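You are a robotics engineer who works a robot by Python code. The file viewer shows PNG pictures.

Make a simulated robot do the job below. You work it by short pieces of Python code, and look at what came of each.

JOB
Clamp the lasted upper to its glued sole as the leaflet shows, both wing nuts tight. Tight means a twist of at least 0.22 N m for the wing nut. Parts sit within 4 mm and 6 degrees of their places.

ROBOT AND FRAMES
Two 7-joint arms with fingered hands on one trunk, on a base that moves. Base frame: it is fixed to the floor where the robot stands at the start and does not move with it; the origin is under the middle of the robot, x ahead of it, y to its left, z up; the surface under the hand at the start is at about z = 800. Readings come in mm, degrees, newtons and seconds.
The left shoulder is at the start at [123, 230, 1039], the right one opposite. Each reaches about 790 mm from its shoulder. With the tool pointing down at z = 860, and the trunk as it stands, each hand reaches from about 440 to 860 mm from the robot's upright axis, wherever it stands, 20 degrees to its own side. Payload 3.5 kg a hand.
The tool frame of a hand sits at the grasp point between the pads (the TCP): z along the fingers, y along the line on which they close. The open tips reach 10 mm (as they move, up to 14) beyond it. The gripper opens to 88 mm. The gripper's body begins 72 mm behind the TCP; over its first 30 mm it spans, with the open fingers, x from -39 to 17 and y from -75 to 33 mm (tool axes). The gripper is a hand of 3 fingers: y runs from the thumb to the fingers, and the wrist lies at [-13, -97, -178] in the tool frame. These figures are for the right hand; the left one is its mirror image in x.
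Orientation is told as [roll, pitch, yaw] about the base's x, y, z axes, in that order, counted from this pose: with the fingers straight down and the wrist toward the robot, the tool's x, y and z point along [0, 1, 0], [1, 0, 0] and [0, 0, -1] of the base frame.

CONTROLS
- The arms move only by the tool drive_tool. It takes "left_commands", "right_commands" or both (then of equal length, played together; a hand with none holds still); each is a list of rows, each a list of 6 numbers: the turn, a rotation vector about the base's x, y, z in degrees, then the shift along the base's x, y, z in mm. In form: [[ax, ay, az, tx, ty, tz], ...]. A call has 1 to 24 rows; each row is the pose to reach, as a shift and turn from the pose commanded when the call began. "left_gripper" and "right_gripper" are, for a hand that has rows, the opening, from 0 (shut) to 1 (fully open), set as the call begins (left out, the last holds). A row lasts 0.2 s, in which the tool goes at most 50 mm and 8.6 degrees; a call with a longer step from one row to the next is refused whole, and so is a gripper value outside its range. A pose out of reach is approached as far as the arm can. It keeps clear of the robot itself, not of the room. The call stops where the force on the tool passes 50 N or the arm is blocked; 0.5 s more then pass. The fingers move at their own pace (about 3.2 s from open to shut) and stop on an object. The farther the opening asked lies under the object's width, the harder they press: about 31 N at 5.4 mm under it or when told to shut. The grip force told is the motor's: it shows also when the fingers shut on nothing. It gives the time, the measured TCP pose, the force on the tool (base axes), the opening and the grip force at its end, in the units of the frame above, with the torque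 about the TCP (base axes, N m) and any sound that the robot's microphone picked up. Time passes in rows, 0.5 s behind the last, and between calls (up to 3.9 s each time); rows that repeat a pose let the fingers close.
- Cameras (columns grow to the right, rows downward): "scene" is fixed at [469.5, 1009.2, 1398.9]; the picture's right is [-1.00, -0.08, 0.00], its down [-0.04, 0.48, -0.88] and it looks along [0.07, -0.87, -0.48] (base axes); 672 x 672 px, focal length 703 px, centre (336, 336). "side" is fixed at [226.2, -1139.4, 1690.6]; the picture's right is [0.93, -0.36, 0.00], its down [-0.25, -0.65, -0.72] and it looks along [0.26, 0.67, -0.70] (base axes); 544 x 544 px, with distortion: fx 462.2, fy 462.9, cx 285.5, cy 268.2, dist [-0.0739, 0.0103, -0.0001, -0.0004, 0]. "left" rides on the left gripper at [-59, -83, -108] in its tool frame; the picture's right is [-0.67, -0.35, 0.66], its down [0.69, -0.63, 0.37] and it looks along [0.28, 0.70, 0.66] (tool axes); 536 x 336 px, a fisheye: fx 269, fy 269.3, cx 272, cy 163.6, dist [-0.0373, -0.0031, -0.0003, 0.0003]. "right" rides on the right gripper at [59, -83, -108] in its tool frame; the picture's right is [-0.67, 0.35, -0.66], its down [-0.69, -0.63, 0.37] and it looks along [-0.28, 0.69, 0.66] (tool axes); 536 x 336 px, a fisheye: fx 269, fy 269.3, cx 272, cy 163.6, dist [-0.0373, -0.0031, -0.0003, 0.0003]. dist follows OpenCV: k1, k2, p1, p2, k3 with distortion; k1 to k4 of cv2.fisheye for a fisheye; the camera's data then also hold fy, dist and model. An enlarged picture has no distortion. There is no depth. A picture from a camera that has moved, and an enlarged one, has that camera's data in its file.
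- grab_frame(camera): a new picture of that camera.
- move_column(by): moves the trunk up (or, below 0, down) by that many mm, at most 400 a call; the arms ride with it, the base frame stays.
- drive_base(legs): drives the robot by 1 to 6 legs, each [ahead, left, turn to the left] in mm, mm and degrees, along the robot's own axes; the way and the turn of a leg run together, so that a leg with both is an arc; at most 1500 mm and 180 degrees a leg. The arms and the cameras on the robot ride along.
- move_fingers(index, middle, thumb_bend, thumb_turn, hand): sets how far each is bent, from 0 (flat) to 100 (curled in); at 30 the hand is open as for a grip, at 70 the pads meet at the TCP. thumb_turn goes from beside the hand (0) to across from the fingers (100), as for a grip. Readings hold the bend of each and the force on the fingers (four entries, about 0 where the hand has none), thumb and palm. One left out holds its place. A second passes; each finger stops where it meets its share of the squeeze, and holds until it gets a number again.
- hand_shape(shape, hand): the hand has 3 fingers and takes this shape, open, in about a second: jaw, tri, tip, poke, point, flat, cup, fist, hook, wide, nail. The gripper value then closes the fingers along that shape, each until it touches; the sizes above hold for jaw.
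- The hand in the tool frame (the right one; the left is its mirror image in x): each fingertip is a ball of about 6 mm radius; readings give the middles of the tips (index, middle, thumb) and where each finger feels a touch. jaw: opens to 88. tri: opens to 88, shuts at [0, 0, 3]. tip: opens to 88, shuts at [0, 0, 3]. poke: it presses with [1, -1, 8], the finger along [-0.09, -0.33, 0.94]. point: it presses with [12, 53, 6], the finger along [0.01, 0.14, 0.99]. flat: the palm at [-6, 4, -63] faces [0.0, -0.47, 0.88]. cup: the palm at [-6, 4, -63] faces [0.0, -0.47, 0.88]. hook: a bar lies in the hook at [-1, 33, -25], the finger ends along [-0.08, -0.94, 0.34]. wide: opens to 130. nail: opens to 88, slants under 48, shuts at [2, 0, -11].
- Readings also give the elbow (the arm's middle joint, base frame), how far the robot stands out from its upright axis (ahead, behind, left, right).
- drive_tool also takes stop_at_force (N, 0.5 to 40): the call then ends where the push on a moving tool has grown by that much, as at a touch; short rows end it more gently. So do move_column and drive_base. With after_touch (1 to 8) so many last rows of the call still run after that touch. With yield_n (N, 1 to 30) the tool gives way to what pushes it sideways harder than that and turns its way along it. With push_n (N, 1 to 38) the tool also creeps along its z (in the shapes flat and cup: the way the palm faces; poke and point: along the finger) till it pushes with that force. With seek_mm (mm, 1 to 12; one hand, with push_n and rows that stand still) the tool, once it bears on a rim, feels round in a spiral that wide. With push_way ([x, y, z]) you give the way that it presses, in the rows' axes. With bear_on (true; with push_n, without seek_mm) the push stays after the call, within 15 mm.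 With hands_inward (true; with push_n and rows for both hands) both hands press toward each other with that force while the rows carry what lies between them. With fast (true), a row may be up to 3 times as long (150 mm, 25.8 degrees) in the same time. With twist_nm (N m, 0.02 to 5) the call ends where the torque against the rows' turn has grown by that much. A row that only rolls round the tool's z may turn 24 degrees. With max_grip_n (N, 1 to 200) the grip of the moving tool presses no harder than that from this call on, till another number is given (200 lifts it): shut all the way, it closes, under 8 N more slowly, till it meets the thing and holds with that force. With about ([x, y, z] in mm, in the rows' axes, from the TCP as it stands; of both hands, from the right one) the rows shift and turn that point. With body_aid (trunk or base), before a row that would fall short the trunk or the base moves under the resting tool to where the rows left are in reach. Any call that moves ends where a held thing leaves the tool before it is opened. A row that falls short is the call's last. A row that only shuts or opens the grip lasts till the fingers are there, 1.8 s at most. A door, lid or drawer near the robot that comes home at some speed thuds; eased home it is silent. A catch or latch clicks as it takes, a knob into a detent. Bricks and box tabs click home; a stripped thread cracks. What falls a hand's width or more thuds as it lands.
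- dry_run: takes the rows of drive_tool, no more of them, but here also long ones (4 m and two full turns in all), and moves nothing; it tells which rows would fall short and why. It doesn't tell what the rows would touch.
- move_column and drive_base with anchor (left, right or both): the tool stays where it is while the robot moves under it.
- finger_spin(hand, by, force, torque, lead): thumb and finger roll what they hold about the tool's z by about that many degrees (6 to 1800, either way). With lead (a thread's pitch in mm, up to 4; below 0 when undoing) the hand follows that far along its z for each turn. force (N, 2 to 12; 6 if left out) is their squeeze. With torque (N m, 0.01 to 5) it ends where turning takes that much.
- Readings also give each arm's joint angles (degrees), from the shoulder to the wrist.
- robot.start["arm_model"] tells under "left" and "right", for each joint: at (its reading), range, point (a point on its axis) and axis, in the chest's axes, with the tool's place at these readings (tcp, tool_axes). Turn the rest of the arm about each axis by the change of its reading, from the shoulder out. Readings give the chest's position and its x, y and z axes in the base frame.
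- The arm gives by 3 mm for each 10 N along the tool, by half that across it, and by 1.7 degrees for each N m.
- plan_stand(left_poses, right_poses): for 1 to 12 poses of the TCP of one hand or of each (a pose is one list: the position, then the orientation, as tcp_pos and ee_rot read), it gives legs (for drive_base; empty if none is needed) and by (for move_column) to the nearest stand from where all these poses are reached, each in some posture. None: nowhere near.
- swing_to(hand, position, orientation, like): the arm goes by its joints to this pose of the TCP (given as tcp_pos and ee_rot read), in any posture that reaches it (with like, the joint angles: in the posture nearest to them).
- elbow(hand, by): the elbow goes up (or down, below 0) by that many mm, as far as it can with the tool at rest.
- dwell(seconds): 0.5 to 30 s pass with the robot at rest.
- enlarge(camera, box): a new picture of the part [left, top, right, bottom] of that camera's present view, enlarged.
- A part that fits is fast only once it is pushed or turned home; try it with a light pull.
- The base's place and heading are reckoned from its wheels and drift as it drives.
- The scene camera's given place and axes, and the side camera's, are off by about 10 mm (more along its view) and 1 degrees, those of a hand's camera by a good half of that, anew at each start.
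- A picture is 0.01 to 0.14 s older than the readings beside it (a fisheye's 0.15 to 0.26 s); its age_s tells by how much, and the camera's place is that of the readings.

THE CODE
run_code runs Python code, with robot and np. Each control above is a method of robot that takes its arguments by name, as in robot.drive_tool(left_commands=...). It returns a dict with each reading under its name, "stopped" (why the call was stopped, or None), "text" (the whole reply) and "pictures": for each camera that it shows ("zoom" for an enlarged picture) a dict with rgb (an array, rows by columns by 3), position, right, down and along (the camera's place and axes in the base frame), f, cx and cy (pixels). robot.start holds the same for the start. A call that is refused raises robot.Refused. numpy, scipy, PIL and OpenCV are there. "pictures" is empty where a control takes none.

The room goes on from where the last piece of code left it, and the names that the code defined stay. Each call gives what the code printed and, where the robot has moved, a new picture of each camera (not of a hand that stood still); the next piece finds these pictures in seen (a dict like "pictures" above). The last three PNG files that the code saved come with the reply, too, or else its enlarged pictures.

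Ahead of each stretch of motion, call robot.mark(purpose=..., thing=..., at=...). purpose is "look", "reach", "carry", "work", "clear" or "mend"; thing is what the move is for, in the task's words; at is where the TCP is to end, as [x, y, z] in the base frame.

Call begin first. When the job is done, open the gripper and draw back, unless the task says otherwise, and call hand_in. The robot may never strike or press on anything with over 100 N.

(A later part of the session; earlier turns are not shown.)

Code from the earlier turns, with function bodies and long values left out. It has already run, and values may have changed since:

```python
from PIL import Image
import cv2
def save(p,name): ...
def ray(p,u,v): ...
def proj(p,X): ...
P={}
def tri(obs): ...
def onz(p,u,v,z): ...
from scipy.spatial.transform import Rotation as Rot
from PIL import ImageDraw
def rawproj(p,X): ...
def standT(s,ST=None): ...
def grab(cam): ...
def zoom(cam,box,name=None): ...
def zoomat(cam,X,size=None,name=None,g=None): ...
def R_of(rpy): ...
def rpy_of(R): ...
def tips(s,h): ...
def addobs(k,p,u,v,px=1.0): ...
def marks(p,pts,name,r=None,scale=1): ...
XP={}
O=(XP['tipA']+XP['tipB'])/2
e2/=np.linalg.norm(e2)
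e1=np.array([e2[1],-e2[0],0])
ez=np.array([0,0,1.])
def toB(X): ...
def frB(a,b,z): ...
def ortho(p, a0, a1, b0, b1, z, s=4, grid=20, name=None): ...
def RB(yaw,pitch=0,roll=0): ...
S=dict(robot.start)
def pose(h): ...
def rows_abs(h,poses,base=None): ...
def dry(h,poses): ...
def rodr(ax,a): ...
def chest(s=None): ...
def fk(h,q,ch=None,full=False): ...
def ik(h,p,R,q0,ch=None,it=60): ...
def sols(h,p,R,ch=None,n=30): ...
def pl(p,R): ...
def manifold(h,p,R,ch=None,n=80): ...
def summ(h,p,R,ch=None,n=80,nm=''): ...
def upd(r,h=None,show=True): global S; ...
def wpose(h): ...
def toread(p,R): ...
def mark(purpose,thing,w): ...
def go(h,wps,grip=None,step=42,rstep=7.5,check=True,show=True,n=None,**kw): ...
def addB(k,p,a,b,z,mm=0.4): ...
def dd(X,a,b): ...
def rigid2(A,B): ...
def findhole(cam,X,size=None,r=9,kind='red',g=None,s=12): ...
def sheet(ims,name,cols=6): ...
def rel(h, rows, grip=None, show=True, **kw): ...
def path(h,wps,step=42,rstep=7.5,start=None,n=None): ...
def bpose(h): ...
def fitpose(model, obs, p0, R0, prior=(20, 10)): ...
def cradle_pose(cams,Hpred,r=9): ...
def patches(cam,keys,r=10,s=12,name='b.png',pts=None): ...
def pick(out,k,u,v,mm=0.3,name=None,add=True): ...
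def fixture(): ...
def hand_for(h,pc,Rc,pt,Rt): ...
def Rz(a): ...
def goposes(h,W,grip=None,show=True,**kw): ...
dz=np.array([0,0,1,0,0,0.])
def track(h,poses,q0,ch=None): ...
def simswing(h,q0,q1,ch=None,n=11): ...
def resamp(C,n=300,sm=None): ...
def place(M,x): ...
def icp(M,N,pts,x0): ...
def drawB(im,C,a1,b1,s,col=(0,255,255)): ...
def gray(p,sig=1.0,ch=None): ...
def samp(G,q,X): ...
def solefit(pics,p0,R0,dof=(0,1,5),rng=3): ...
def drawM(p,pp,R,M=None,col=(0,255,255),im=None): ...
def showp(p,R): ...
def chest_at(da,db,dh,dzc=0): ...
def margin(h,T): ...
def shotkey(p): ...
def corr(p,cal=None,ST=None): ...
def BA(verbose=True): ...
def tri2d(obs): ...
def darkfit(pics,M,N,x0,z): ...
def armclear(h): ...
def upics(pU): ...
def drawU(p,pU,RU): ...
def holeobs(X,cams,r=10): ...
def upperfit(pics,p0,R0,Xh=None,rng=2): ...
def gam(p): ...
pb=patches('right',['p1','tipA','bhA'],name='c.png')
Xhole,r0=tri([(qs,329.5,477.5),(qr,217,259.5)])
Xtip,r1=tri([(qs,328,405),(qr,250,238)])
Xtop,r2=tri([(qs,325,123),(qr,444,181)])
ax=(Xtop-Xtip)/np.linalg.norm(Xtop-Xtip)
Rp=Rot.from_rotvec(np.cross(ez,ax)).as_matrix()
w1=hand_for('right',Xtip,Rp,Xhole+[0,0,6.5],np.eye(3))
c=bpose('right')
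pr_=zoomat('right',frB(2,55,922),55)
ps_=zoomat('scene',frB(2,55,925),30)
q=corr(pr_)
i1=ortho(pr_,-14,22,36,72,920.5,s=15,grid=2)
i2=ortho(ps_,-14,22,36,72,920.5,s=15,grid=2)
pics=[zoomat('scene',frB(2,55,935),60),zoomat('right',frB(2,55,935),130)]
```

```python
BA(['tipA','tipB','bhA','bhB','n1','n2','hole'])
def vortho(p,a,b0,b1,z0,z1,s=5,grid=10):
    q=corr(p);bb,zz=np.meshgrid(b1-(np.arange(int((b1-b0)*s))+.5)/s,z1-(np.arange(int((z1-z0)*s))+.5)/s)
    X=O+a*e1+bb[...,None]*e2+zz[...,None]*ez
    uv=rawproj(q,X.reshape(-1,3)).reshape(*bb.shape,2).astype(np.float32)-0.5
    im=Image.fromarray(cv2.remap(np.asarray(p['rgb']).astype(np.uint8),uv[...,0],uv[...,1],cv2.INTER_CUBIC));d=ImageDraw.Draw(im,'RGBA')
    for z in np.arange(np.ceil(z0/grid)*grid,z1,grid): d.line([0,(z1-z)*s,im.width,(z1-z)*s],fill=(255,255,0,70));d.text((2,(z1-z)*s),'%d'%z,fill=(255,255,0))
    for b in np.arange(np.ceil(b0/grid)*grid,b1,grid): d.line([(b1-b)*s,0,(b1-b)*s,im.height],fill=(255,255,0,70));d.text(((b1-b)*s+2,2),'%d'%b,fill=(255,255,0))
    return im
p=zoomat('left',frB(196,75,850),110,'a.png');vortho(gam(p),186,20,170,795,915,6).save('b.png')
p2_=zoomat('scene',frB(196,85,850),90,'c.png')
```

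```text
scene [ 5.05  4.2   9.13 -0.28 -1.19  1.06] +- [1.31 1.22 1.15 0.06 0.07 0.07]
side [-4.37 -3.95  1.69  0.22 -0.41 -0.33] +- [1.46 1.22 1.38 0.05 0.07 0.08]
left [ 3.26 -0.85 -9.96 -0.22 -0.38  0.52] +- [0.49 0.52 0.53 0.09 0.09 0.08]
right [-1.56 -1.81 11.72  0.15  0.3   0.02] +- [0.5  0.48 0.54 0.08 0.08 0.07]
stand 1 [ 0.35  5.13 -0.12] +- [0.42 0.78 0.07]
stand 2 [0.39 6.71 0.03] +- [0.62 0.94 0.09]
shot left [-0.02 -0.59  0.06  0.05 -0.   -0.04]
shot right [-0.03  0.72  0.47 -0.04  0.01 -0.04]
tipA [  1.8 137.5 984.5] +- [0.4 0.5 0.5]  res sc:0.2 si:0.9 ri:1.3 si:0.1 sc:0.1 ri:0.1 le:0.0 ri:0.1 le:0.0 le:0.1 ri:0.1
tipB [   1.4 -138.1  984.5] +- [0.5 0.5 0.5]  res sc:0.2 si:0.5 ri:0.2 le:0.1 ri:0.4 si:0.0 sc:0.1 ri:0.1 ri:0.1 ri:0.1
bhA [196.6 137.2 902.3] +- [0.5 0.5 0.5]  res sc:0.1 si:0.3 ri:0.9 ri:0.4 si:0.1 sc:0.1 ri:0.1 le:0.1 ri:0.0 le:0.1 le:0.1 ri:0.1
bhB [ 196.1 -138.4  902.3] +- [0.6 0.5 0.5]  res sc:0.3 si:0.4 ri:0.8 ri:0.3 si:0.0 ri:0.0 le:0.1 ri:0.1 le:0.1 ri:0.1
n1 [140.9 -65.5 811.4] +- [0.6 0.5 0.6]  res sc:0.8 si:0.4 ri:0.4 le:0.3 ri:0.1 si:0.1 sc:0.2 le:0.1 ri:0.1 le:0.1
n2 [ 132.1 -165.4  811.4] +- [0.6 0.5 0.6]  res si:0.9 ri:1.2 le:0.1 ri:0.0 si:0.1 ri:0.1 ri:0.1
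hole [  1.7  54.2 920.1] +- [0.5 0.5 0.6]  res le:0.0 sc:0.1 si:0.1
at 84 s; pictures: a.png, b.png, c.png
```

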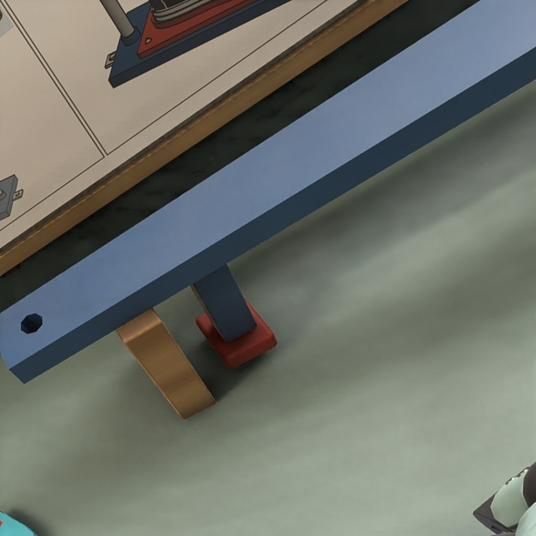

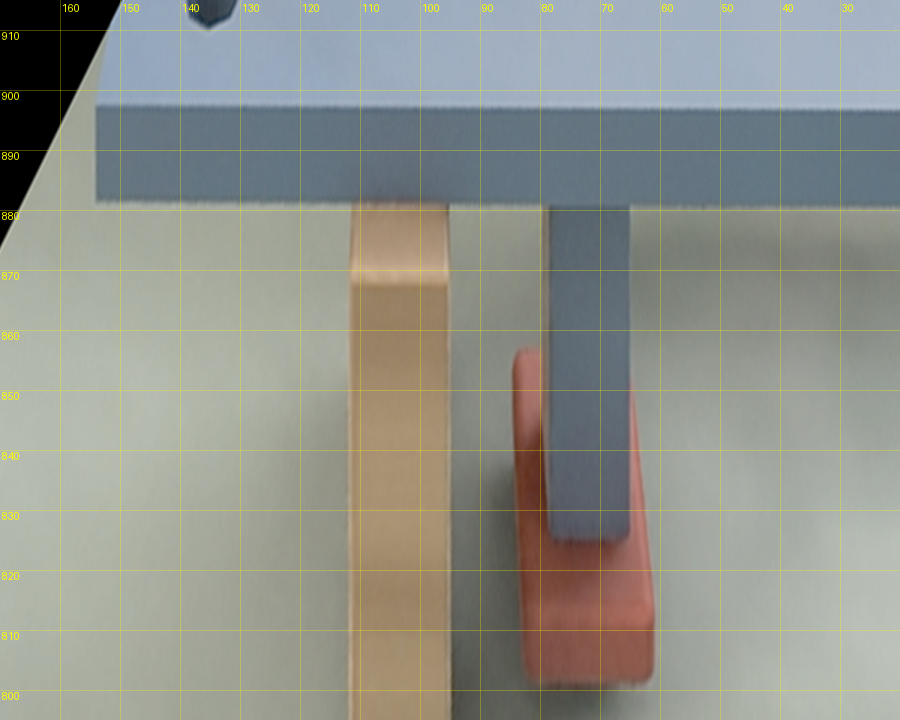

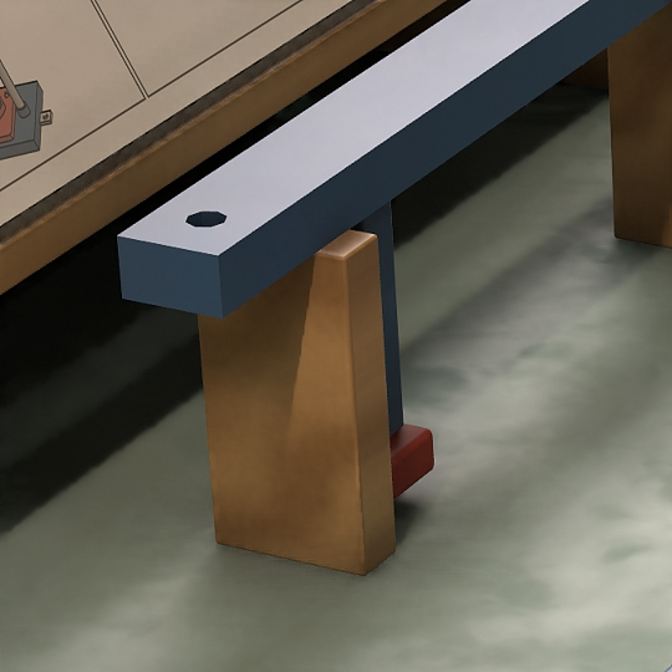

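```python
def go2(L,R,dl=0,dr=0,gl=None,gr=None,check=True,run=True,**kw):
    L=[wpose('left')]*dl+list(L);R=[wpose('right')]*dr+list(R);n=max(len(L),len(R))
    L=[toread(*x) for x in L+[L[-1]]*(n-len(L))];R=[toread(*x) for x in R+[R[-1]]*(n-len(R))]
    if check:
        k=int(np.ceil(n/24));t=robot.dry_run(left_commands=rows_abs('left',L[::-1][::k][::-1]),right_commands=rows_abs('right',R[::-1][::k][::-1]))['text']
        if 'every row is in reach' not in t: print(t);raise RuntimeError('not in reach')
    if not run: return
    bl,br=pose('left'),pose('right')
    for i in range(0,n,24):
        a=dict(left_commands=rows_abs('left',L[i:i+24],bl),right_commands=rows_abs('right',R[i:i+24],br))
        if i==0 and gl is not None: a['left_gripper']=gl
        if i==0 and gr is not None: a['right_gripper']=gr
        r=robot.drive_tool(**a,**kw);upd(r,None,i+24>=n or r['stopped'])
        if r['stopped']: break
        bl,br=L[min(i+23,n-1)],R[min(i+23,n-1)]
    return r
c=bpose('right')
Rw=[(c[0],c[1]-2,985,18),(15,-50,1055,12),(60,-330,1085,0)];Lw=[(130,90,1040,8),(196.3,8,932,0)]
go2(path('left',Lw),path('right',Rw),dl=5,run=False)
mark('clear','heel pin',(60,-330,1085))
rel('right',[[0,0,0,0]],grip=0.42,show=False,max_grip_n=200);print(S['right_opening'],S['right_finger forces'])
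mark('reach','clamp bar',(196.3,8,898.4))
go2(path('left',Lw),path('right',Rw),dl=5,gl=0.55)
pa=patches('left',['bhB','n1','n2'],name='a.png');pb=patches('right',['tipB','p3','bhB','n1','n2'],name='b.png')
r=dry('left',[(frB(*w[:3]),RB(w[3])) for w in [(196,8,898,0),(190,8,940,0),(135,8,1035,4),(90,4,1052,40),(55,0,1052,85),(25,-5,1050,135),(1.6,-9,1030,179.9),(1.6,-9,964,179.9)]])
```

```text
35.9 [0.0, 0.1, 0.0, 0.1, 0.0, 0.1]
t 89.0 stopped: None
  left B [198.2   6.2 933. ] rpy [ 0.1 -0.1 -0.1] F [-0.6, -0.2, 0.5] M [-0.01, 0.01, -0.04] open 47.2 grip 0.0 
    q [128.9, 47.1, -101.6, 83.7, -107.7, 60.1, -144.1] tips [[-4.3, 29.9, 2.6], [8.2, 30.3, 2.8], [-0.2, -31.3, 1.8]] ff [0.0, 0.1, 0.1, 0.0, 0.1, 0.0]
  right B [  59.6 -330.  1083.7] rpy [ 0.1 -0.2 -0.1] F [-0.1, 0.3, -0.4] M [0.0, 0.02, 0.0] open 35.8 grip 0.0 
    q [137.6, 93.0, -71.9, 129.4, 142.2, -126.3, 126.6] tips [[5.0, 23.6, 2.9], [-8.6, 24.8, 4.8], [1.2, -25.0, 2.7]] ff [0.1, 0.0, 0.0, 0.0, 0.1, 0.0]
  * left joints allow a turn about the tool's z of : [10.0, -90.0]
  * right joints allow a turn about the tool's z of : [40.0, -90.0]
every row is in reach
left fingertips at the last pose, as now bent (base frame): [[428.0, -170.0, 961.0], [423.0, -182.0, 961.0], [483.0, -198.0, 963.0]]
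at 89 s; pictures: scene, right, left, side, a.png, b.png
```

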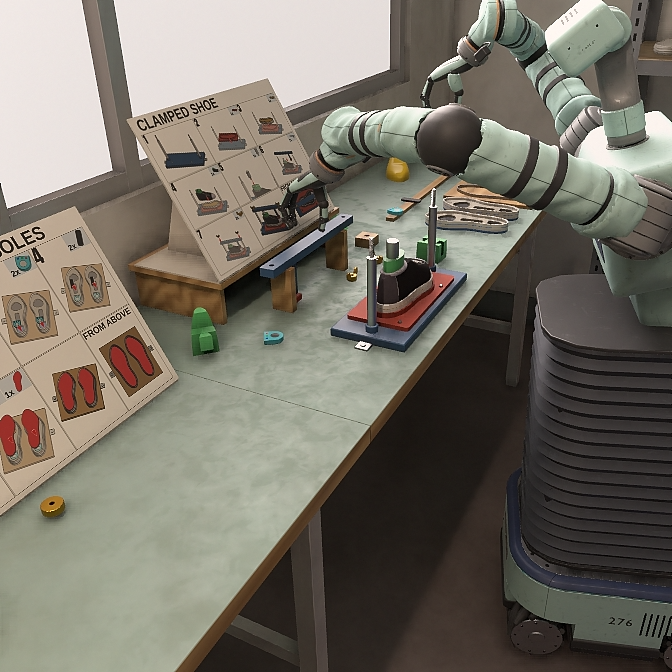

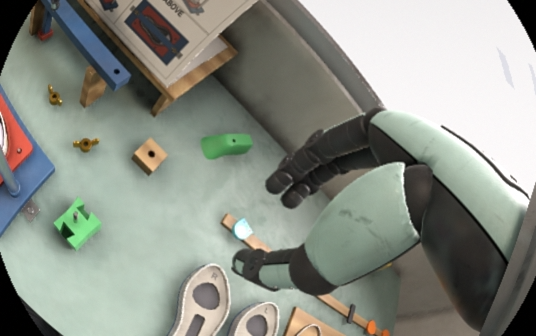

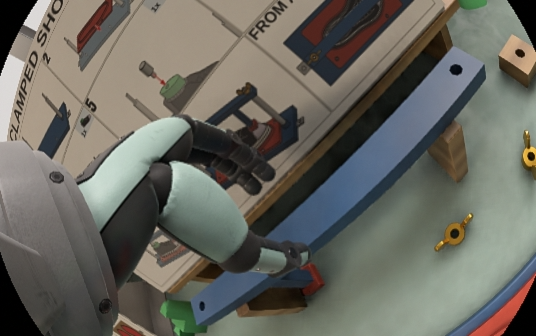

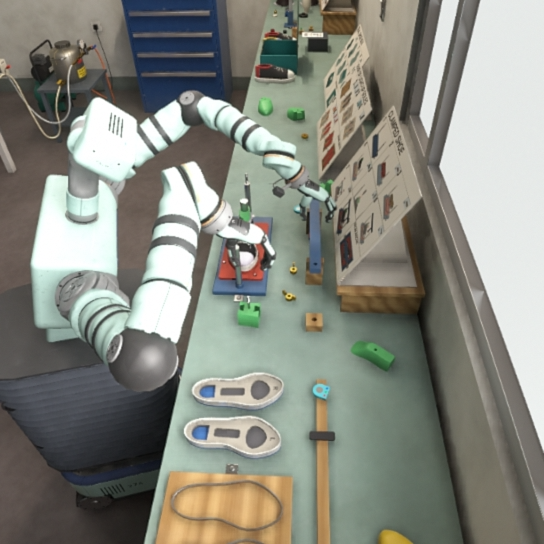

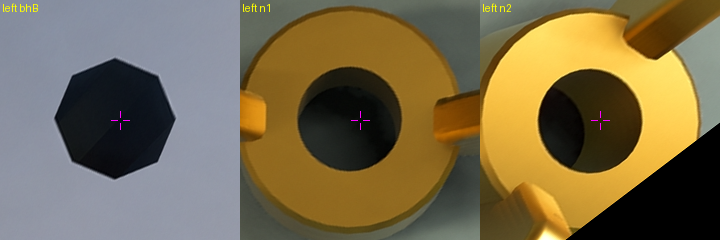

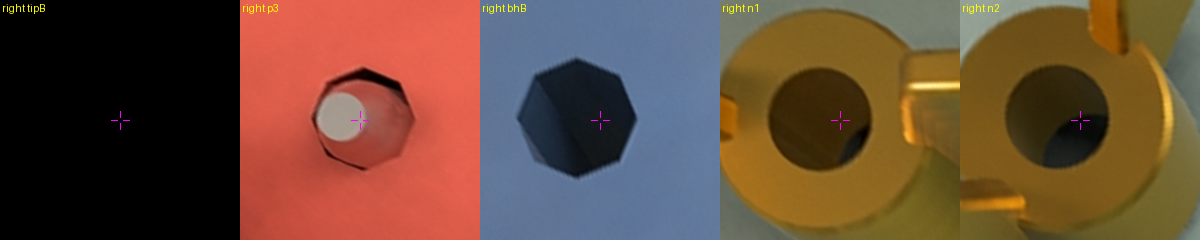

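```python
for k,u,v in(('bhB',114.5,118.5),('n1',349.5,119),('n2',590,121)): pick(pa,k,u,v,.15)
for k,u,v in(('p3',341,117),('bhB',576.5,118),('n1',820,119.5),('n2',1057,117)): pick(pb,k,u,v,.15)
P['n1top']=zoomat('left',XP['n1'],80);ortho(P['n1top'],111,171,-95,-35,820,s=10,grid=10,name='a.png')
ortho(P['n2top'],102,162,-195,-135,820,s=10,grid=10,name='b.png')
go('left',[(196.3,8.3,898.3,0)],step=22)
rel('left',[[0,0,0,0]]*2,grip=0.0)
def barholes(cams,HA,HB,r=9):
    obs={'A':[],'B':[]};ims=[]
    for cam,ks in cams.items():
        g=grab(cam)
        for k in ks:
            p,B,im,dia=findhole(cam,HA if k=='A' else HB,r=r,g=g,kind='lum');ims.append(im);print(cam,k,B,round(dia,1))
            if B is not None and 8.8<dia<10.4: obs[k].append((p,frB(*B)))
    sheet(ims,'c.png');return obs
ob=barholes({'left':'AB','side':'AB'},XP['bhA'],XP['bhB']);gB0=grab('left')
```

```text
t 90.2 stopped: None
  left B [194.5   8.3 897.7] rpy [ 0.1 -0.1 -0.1] F [0.4, 0.9, 0.1] M [0.0, 0.03, -0.02] open 47.2 grip 0.1 
    q [126.0, 47.0, -102.8, 86.0, -111.6, 57.0, -139.1] tips [[-4.3, 29.9, 2.6], [8.2, 30.3, 2.8], [-0.2, -31.3, 1.8]] ff [0.1, 0.1, 0.0, 0.1, 0.0, 0.0]
  * left joints allow a turn about the tool's z of : [20.0, -90.0]
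t 92.2 stopped: None
  left B [195.8   7.3 898.2] rpy [ 0.1 -0.1 -0.2] F [0.0, -0.3, -0.2] M [0.01, -0.04, -0.09] open 18.8 grip 31.4 
    q [125.9, 47.0, -102.7, 86.0, -111.6, 56.9, -139.0] tips [[-5.2, 16.6, 3.4], [10.0, 16.7, 3.1], [0.2, -17.4, 2.8]] ff [19.5, 10.4, 0.0, 0.0, 29.8, 0.0]
  * left_mean force : [0.24, -0.2, 0.05]
  * left_touch : [[-5.7, 13.8, 3.1], [9.8, 13.7, 2.6], [-0.3, -13.7, 2.8]]
  * right_mean force : [0.02, -0.12, -0.17]
  * left joints allow a turn about the tool's z of : [20.0, -90.0]
left A [194.2 135.7 902.3] 9.5
left B [ 193.6 -138.4  902.3] 9.6
side A [202.  139.5 902.3] 11.5
side B [ 195.3 -138.5  902.3] 9.6
at 92 s; pictures: scene, left, side, a.png, b.png, c.png
```

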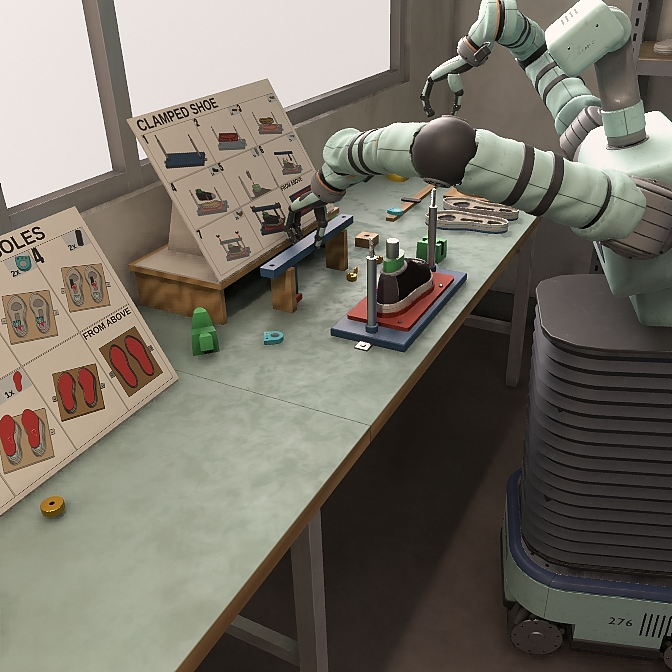

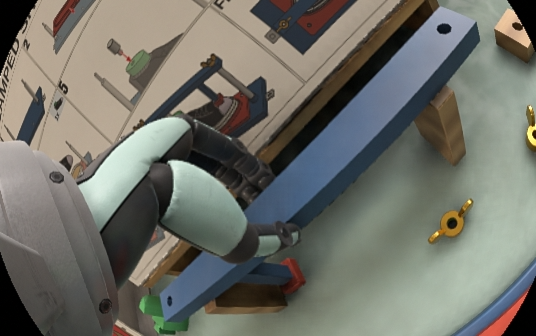

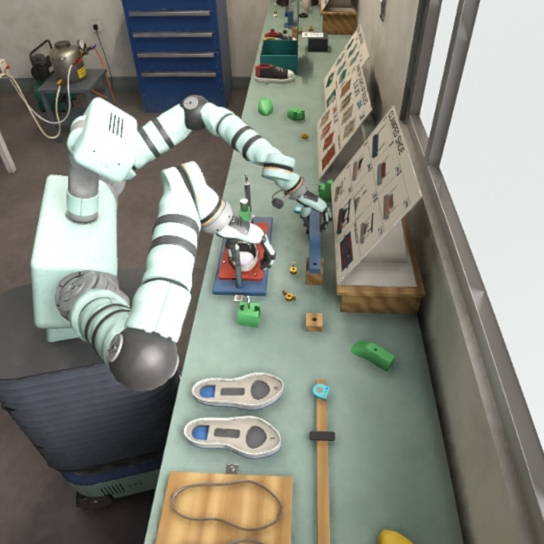

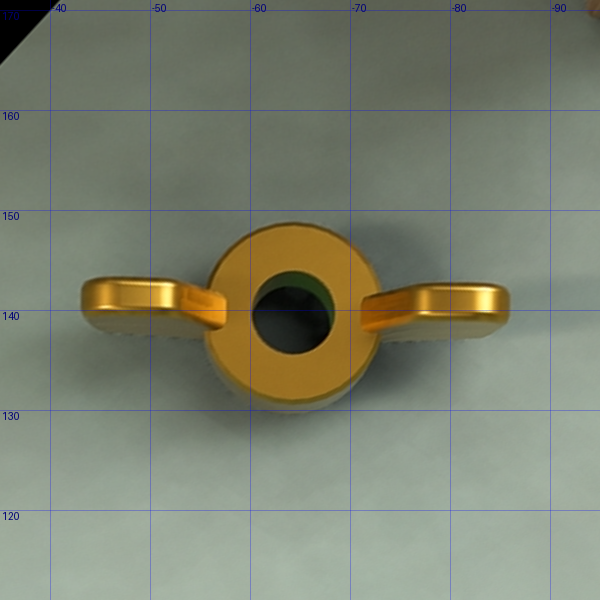

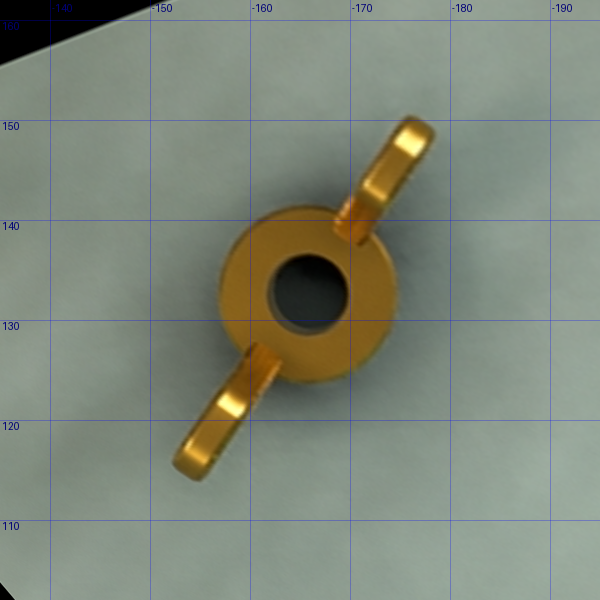

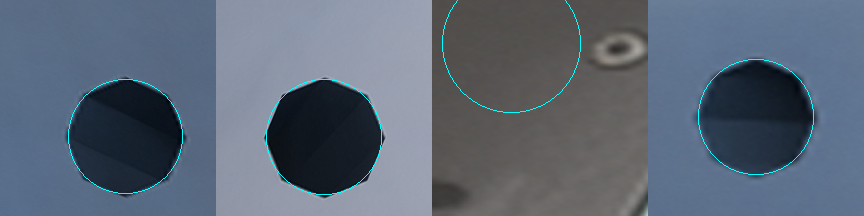

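```python
BA(['n1','n2'])
c=bpose('left');pG,RG=wpose('left')
BarT={'A':RG.T@(frB(195.8,137.1,902.3)-pG),'B':RG.T@(frB(195.3,-138.5,902.3)-pG)};print(BarT)
Lw=[(193,c[1],930,0),(135,8,1035,5),(90,4,1053,40),(55,0,1053,85),(22,-5,1050,138),(3,-8,1035,176),(1.6,-8.3,1010,179.9)]
mark('carry','clamp bar',(1.6,-8.3,964))
go2(path('left',Lw,step=35,rstep=7.8),path('right',[(60,-322,1085,30)],rstep=3),dr=4)
pG,RG=wpose('left');HA=pG+RG@BarT['B'];HB=pG+RG@BarT['A'];print(toB(HA),toB(HB))
ob=barholes({'left':'AB','side':'AB','scene':'AB','right':'B'},HA,HB,r=11)
Image.fromarray(np.hstack([gB0['rgb'],grab('left')['rgb']])).save('a.png')
```

```text
scene [ 5.12  4.28  9.25 -0.27 -1.2   1.07] +- [1.29 1.2  1.15 0.06 0.07 0.07]
side [-4.61 -4.12  1.92  0.22 -0.4  -0.34] +- [1.45 1.22 1.36 0.05 0.07 0.08]
left [ 3.35 -0.86 -9.85 -0.22 -0.39  0.51] +- [0.48 0.5  0.52 0.09 0.09 0.08]
right [-1.67 -1.98 11.71  0.12  0.32  0.02] +- [0.48 0.47 0.54 0.08 0.08 0.07]
stand 1 [ 0.17  4.89 -0.12] +- [0.41 0.74 0.07]
stand 2 [0.33 6.79 0.02] +- [0.62 0.94 0.09]
shot left [ 0.37 -0.07 -0.   -0.01  0.01 -0.06]
shot right [ 0.46  0.45  0.05 -0.13  0.06 -0.03]
n1 [140.9 -65.5 811.4] +- [0.6 0.5 0.6]  res sc:0.8 si:0.4 ri:0.4 le:0.3 ri:0.0 si:0.0 sc:0.1 le:0.1 ri:0.1 le:0.1 le:0.1 ri:0.2
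n2 [ 132.1 -165.3  811.4] +- [0.6 0.5 0.6]  res si:0.9 ri:1.4 le:0.1 ri:0.1 si:0.0 ri:0.0 ri:0.1 le:0.0 ri:0.1
{'A': array([130.1,  -0.4,  -3.9]), 'B': array([-145.5,    0.1,   -4.4])}
left hand would fall short: row 16 (row 16: joint 7 at its end (1 is at the shoulder); short by 3.0 mm and 147.0 degrees; another posture of the arm reaches the last pose; with body_aid the robot looks for a place from which the rows are in reach)
left fingertips at the last pose, as now bent (base frame): [[443.0, -178.0, 1008.0], [436.0, -191.0, 1008.0], [471.0, -195.0, 1009.0]]
right fingertips at the last pose, as now bent (base frame): [[413.0, -494.0, 1083.0], [415.0, -507.0, 1082.0], [365.0, -505.0, 1083.0]]
Traceback (most recent call last):
  File "code68", line 6, in <module>
    go2(path('left',Lw,step=35,rstep=7.8),path('right',[(60,-322,1085,30)],rstep=3),dr=4)
    ~~~^^^^^^^^^^^^^^^^^^^^^^^^^^^^^^^^^^^^^^^^^^^^^^^^^^^^^^^^^^^^^^^^^^^^^^^^^^^^^^^^^^
  File "code66", line 6, in go2
    if 'every row is in reach' not in t: print(t);raise RuntimeError('not in reach')
                                                  ^^^^^^^^^^^^^^^^^^^^^^^^^^^^^^^^^^
RuntimeError: not in reach
at 92 s; pictures: scene, side
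```

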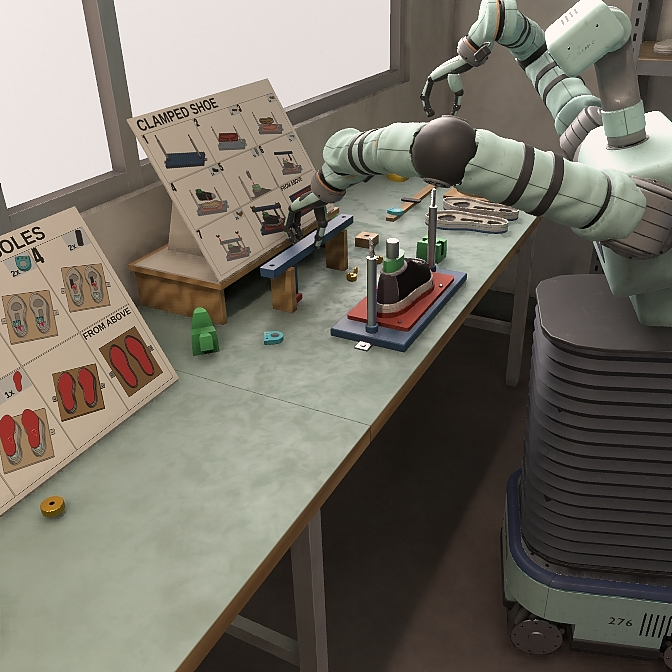

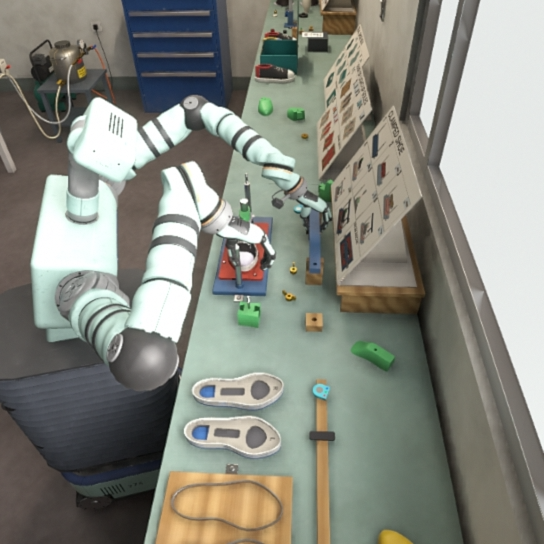

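```python
def rows_abs(h,poses,base=None):
    p0,R0=base or pose(h);out=[];prev=np.zeros(3)
    for p,R in poses:
        v=Rot.from_matrix(R@R0.T).as_rotvec(degrees=True);n=np.linalg.norm(v)
        if n>1e-6: v=min([v+v/n*360*k for k in(-1,0,1)],key=lambda x:np.linalg.norm(x-prev))
        prev=v;out.append(list(map(float,np.r_[v,np.asarray(p)-p0])))
    return out
go2(path('left',Lw,step=35,rstep=7.8),path('right',[(60,-322,1085,30)],rstep=3),dr=4)
pG,RG=wpose('left');HA=pG+RG@BarT['B'];HB=pG+RG@BarT['A'];print(toB(HA),toB(HB))
ob=barholes({'left':'AB','side':'AB','scene':'AB','right':'B'},HA,HB,r=11)
Image.fromarray(np.hstack([gB0['rgb'],grab('left')['rgb']])).save('a.png')
```

```text
t 99.2 stopped: None
  left B [   1.6   -7.3 1010.9] rpy [ -0.2   0.1 180. ] F [0.4, 0.2, -3.8] M [0.02, -0.02, -0.02] open 17.5 grip 30.8 
    q [142.0, 41.7, -108.4, 77.2, -84.4, 144.6, -18.4] tips [[-5.9, 16.7, 2.8], [8.7, 16.4, 3.3], [1.4, -17.9, 2.2]] ff [19.4, 10.9, 0.0, 0.0, 30.2, 0.1]
  right B [  60.9 -323.5 1086. ] rpy [-0.1  0.3 29.7] F [0.0, 0.3, -0.4] M [0.01, 0.0, -0.02] open 35.8 grip 0.2 
    q [125.4, 99.0, -60.8, 126.9, 136.9, -104.0, 81.9] tips [[5.0, 23.6, 2.9], [-8.6, 24.8, 4.8], [1.2, -25.0, 2.7]] ff [0.0, 0.0, 0.1, 0.0, 0.0, 0.1]
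  * left_touch : [[-4.9, 13.3, 3.9], [8.5, 13.4, 3.1], [-0.2, -14.9, 1.7]]
  * left joints allow a turn about the tool's z of : [210.0, -140.0]
  * right joints allow a turn about the tool's z of : [70.0, -60.0]
[   1.5  138.2 1015.8] [   1.9 -137.4 1014.3]
left A [   5.2  143.6 1015.8] 9.9
left B [   2.9 -144.7 1014.3] 14.1
side A [  -0.4  142.4 1015.8] 16.4
side B [   0.5 -143.  1014.3] 13.9
scene A [  -4.5  140.3 1015.8] 14.1
scene B [  -1.  -132.7 1014.3] 9.7
right B [  -0.6 -141.2 1014.3] 8.4
at 99 s; pictures: scene, right, left, side, c.png, a.png
```

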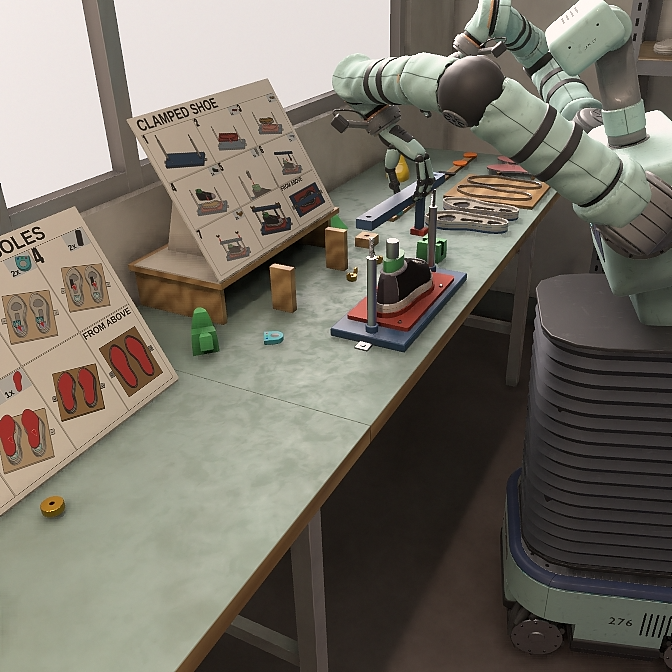

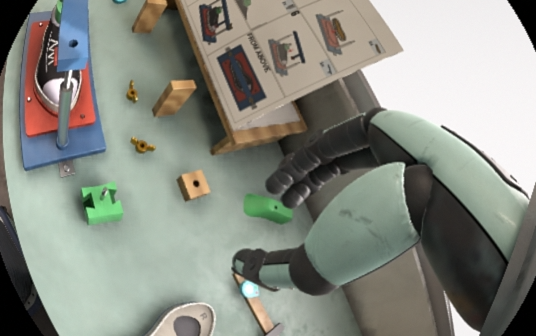

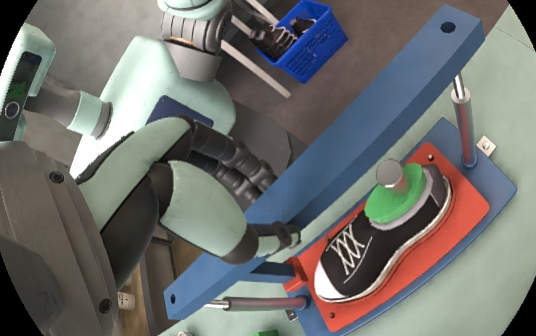

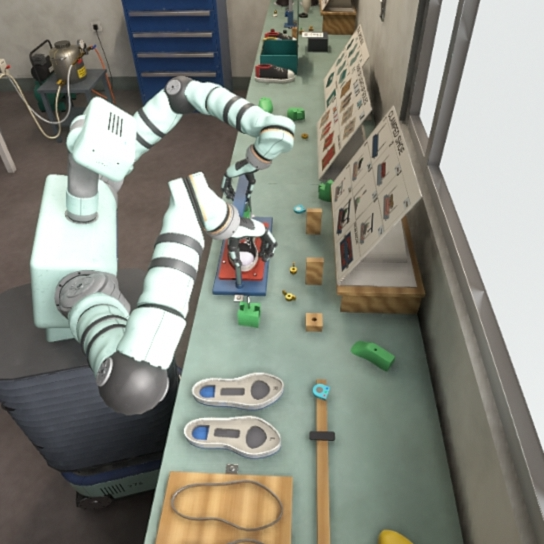

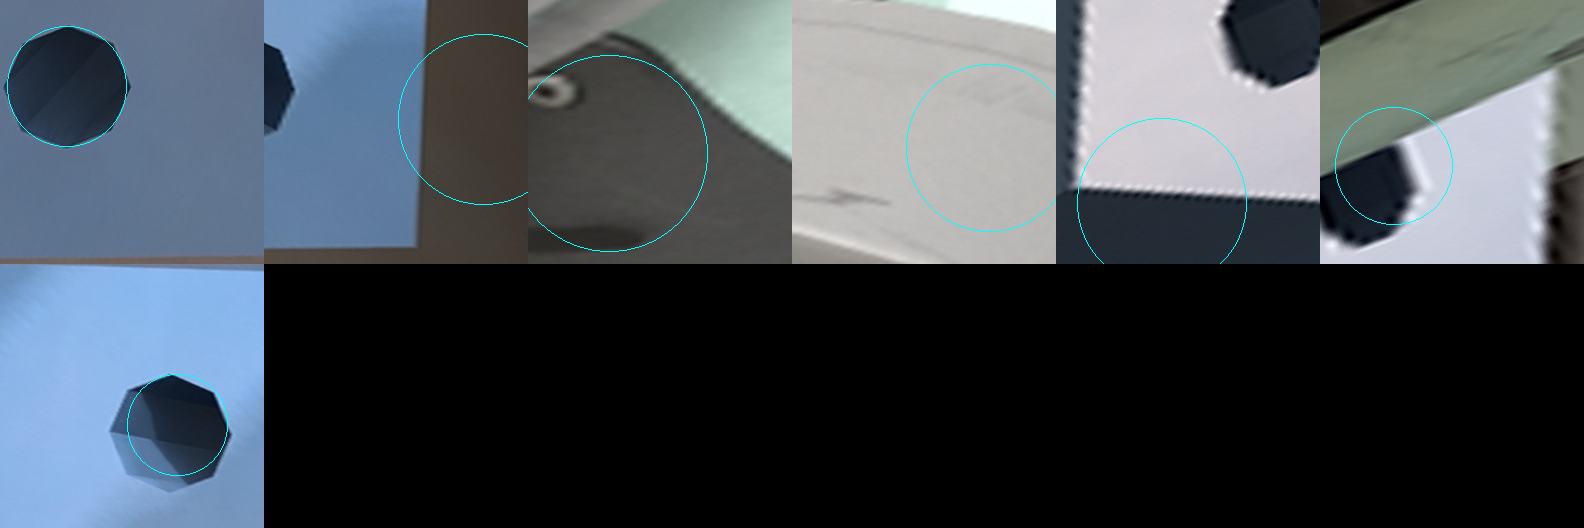

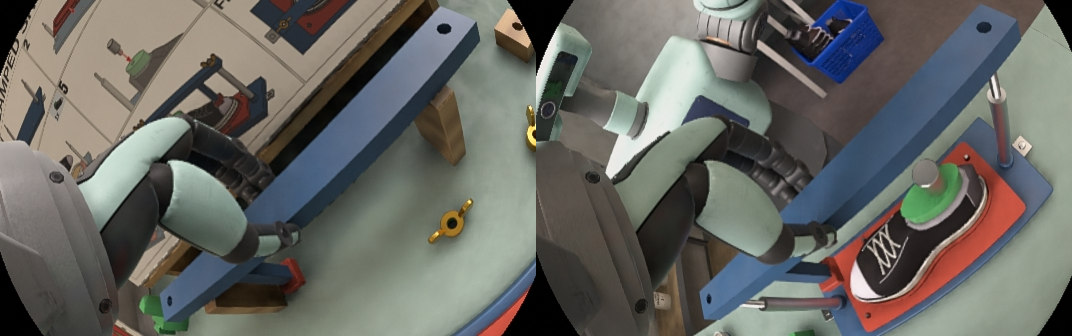

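```python
pts=dict(XP);pts['A']=frB(6.5,139.5,1019.8);pts['B']=frB(-0.3,-136,1010)
pa=patches('left',['A','B','p1','p3','tipB'],name='a.png',pts=pts)
pb=patches('right',['B','tipB','p2','p3','n2'],name='b.png',pts=pts)
pc_=patches('scene',['A','B'],name='c.png',pts=pts)
```

```text
at 99 s; pictures: a.png, b.png, c.png
```

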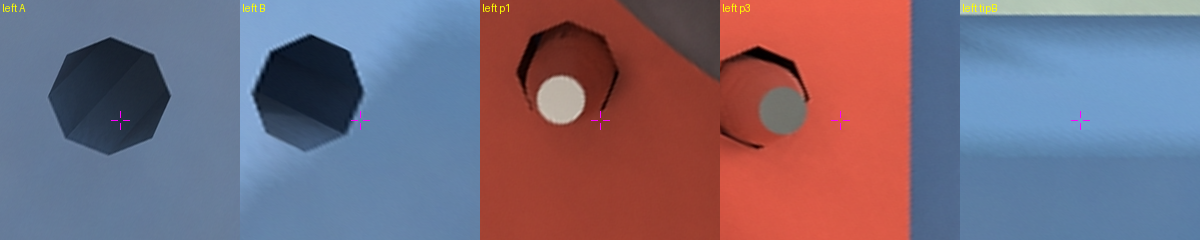

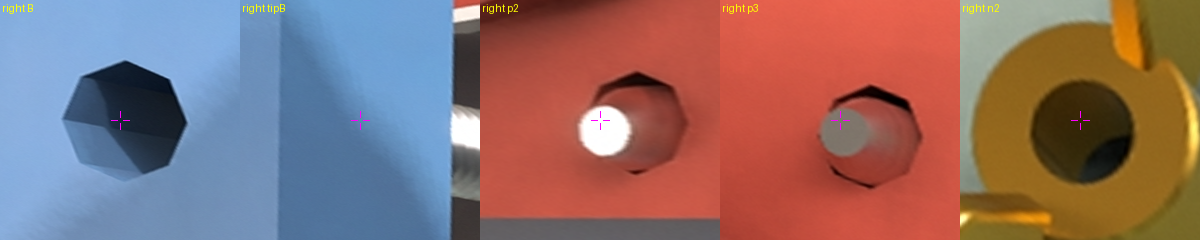

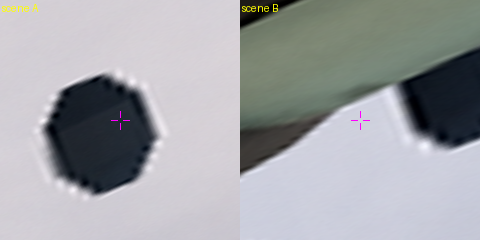

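```python
upd(robot.dwell(seconds=0.5),'left')
pts['A']=frB(6.5,139.5,1019);pts['B']=frB(-0.3,-137,1012.5)
pa=patches('left',['A','B','p1','p3','shA'],name='a.png',pts=pts)
pb=patches('right',['B','p1','p2','p3','n2'],name='b.png',pts=pts)
pc_=patches('scene',['A','B'],name='c.png',pts=pts)
```

```text
t 99.7 stopped: None
  left B [   1.6   -7.3 1011. ] rpy [ -0.2   0.1 180. ] F [0.5, -0.3, -4.0] M [0.01, 0.01, -0.04] open 17.5 grip 31.1 
    q [142.0, 41.6, -108.4, 77.2, -84.4, 144.6, -18.5] tips [[-5.9, 16.7, 2.8], [8.7, 16.4, 3.3], [1.4, -17.9, 2.2]] ff [19.5, 10.9, 0.0, 0.0, 30.4, 0.0]
  * left_mean force : [-0.02, -0.05, -4.2]
  * left_touch : [[-4.9, 13.1, 3.0], [9.4, 14.1, 3.3], [0.4, -14.9, 2.7]]
  * right_mean force : [0.14, 0.01, -0.14]
at 100 s; pictures: scene, side, a.png, b.png, c.png
```

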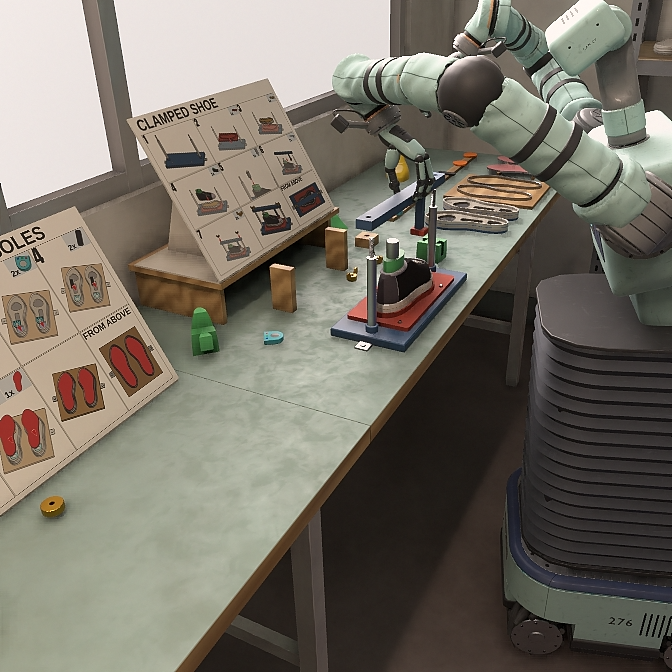

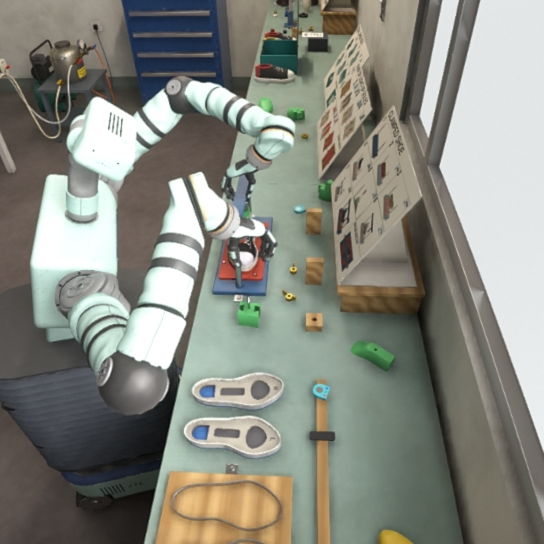

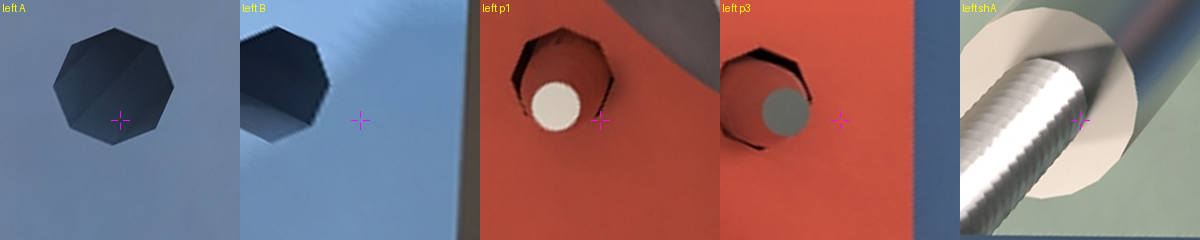

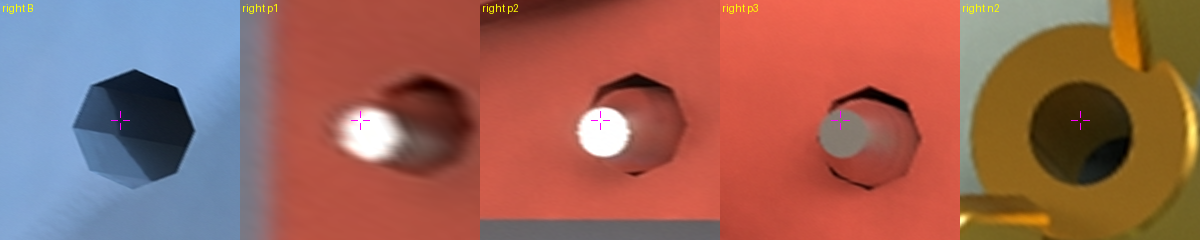

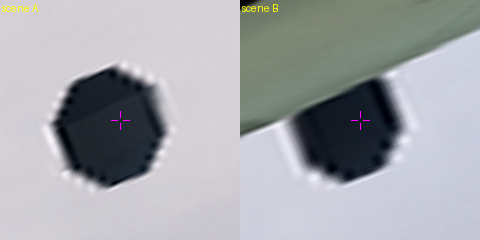

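```python
import inspect
for k,u,v,nm in(('A',114,86.5,'bA1'),('B',274,85,'bB1'),('p1',556,106,None),('p3',785,112,None),('shA',1043,103,None)): pick(pa,k,u,v,.15,name=nm)
for k,u,v,nm in(('B',133.5,129,'bB1'),('p2',603,132,None),('p3',843,133.5,None),('n2',1081,133.5,None)): pick(pb,k,u,v,.15,name=nm)
for k,u,v,nm in(('A',109,127,'bA1'),('B',346,122,'bB1')): pick(pc_,k,u,v,.12,name=nm)
co=BA.__code__
consts=tuple(((1.1,1.1,1.1,.18,.18,.18) if c==(.45,.45,.45,.14,.14,.14) else c) for c in co.co_consts);print((1.1,1.1,1.1,.18,.18,.18) in consts)
BA.__code__=co.replace(co_consts=consts)
BA(['tipA','tipB','bA1','bB1','n1','n2']);print(dd(XP,'bA1','bB1'),dd(XP,'tipA','tipB'))
```

```text
True
scene [ 5.36  3.93  8.94 -0.3  -1.22  1.07] +- [1.44 1.28 1.24 0.07 0.08 0.07]
side [-4.3  -4.32  1.41  0.21 -0.41 -0.35] +- [1.63 1.37 1.79 0.06 0.07 0.09]
left [ 3.19 -0.72 -9.6  -0.26 -0.39  0.54] +- [0.53 0.52 0.57 0.1  0.09 0.09]
right [-1.74 -2.37 11.66  0.11  0.31  0.03] +- [0.54 0.54 0.65 0.1  0.09 0.08]
stand 1 [-0.15  4.29 -0.09] +- [0.65 1.06 0.08]
stand 2 [0.52 6.83 0.01] +- [1.09 1.48 0.12]
shot left [-2.54  0.53  0.08 -0.09 -0.09  0.05]
shot right [ 0.51 -0.27  0.4  -0.02  0.05  0.04]
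tipA [  1.9 137.8 984.4] +- [0.4 0.6 0.5]  res sc:0.2 si:0.9 ri:1.0 si:0.1 sc:0.0 ri:0.0 le:0.0 ri:0.0 le:0.0 le:0.0 ri:0.0
tipB [   1.4 -137.8  984.4] +- [0.6 0.6 0.5]  res sc:0.2 si:0.5 ri:0.1 le:0.1 ri:0.2 si:0.0 sc:0.1 ri:0.0 ri:0.1 ri:0.0
n1 [141.  -65.1 811.1] +- [0.7 0.7 0.6]  res sc:0.8 si:0.4 ri:0.5 le:0.1 ri:0.0 si:0.1 sc:0.1 le:0.0 ri:0.1 le:0.1 le:0.0 ri:0.1
n2 [ 132.2 -165.   811.1] +- [0.7 0.7 0.6]  res si:0.8 ri:1.4 le:0.1 ri:0.1 si:0.1 ri:0.0 ri:0.1 le:0.0 ri:0.1 ri:0.0
bA1 [   6.9  138.6 1018.1] +- [0.5 0.7 0.5]  res le:0.0 sc:0.0
bB1 [   0.1 -136.9 1011.7] +- [0.7 0.8 0.6]  res le:0.0 ri:0.0 sc:0.1
275.5999628979338 275.6116426420768
at 100 s; pictures: none, as the robot has not moved
```

```python
def frame(A,B):
    y=(A-B)/np.linalg.norm(A-B);x=np.cross(y,ez);x/=np.linalg.norm(x);return (A+B)/2,np.stack([x,y,np.cross(x,y)],1)
pb_,Rb_=frame(XP['bA1'],XP['bB1']);pt_,Rt_=frame(XP['tipA'],XP['tipB'])
w=hand_for('left',pb_,Rb_,pt_+[0,0,20],Rt_);w[3]%=360;print(w)
go('left',[w],n=4)
pts=dict(XP);pts['A']=XP['tipA']+[0,0,20];pts['B']=XP['tipB']+[0,0,20]
pa=patches('left',['A','B','p1','p3','shA'],name='a.png',pts=pts)
pb=patches('right',['B','p2','p3','n2'],name='b.png',pts=pts)
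pc_=patches('scene',['A','B'],name='c.png',pts=pts)
```

```text
[  -0.1   -8.6 1000.7  181.4    0.1    1.1]
t 100.8 stopped: None
  left B [ -0.5 -11.3 999.5] rpy [   1.     0.2 -178.6] F [0.1, 0.4, -3.7] M [0.0, -0.02, -0.02] open 17.6 grip 30.8 
    q [139.8, 42.9, -106.2, 78.8, -82.1, 140.9, -13.6] tips [[-5.9, 16.7, 2.8], [8.7, 16.4, 3.3], [1.4, -17.9, 2.2]] ff [19.3, 11.0, 0.1, 0.0, 30.1, 0.1]
  * left_touch : [[-5.5, 12.4, 2.6], [9.2, 14.7, 2.5], [-0.4, -14.5, 1.6]]
  * left joints allow a turn about the tool's z of : [210.0, -140.0]
at 101 s; pictures: scene, left, side, a.png, b.png, c.png
```

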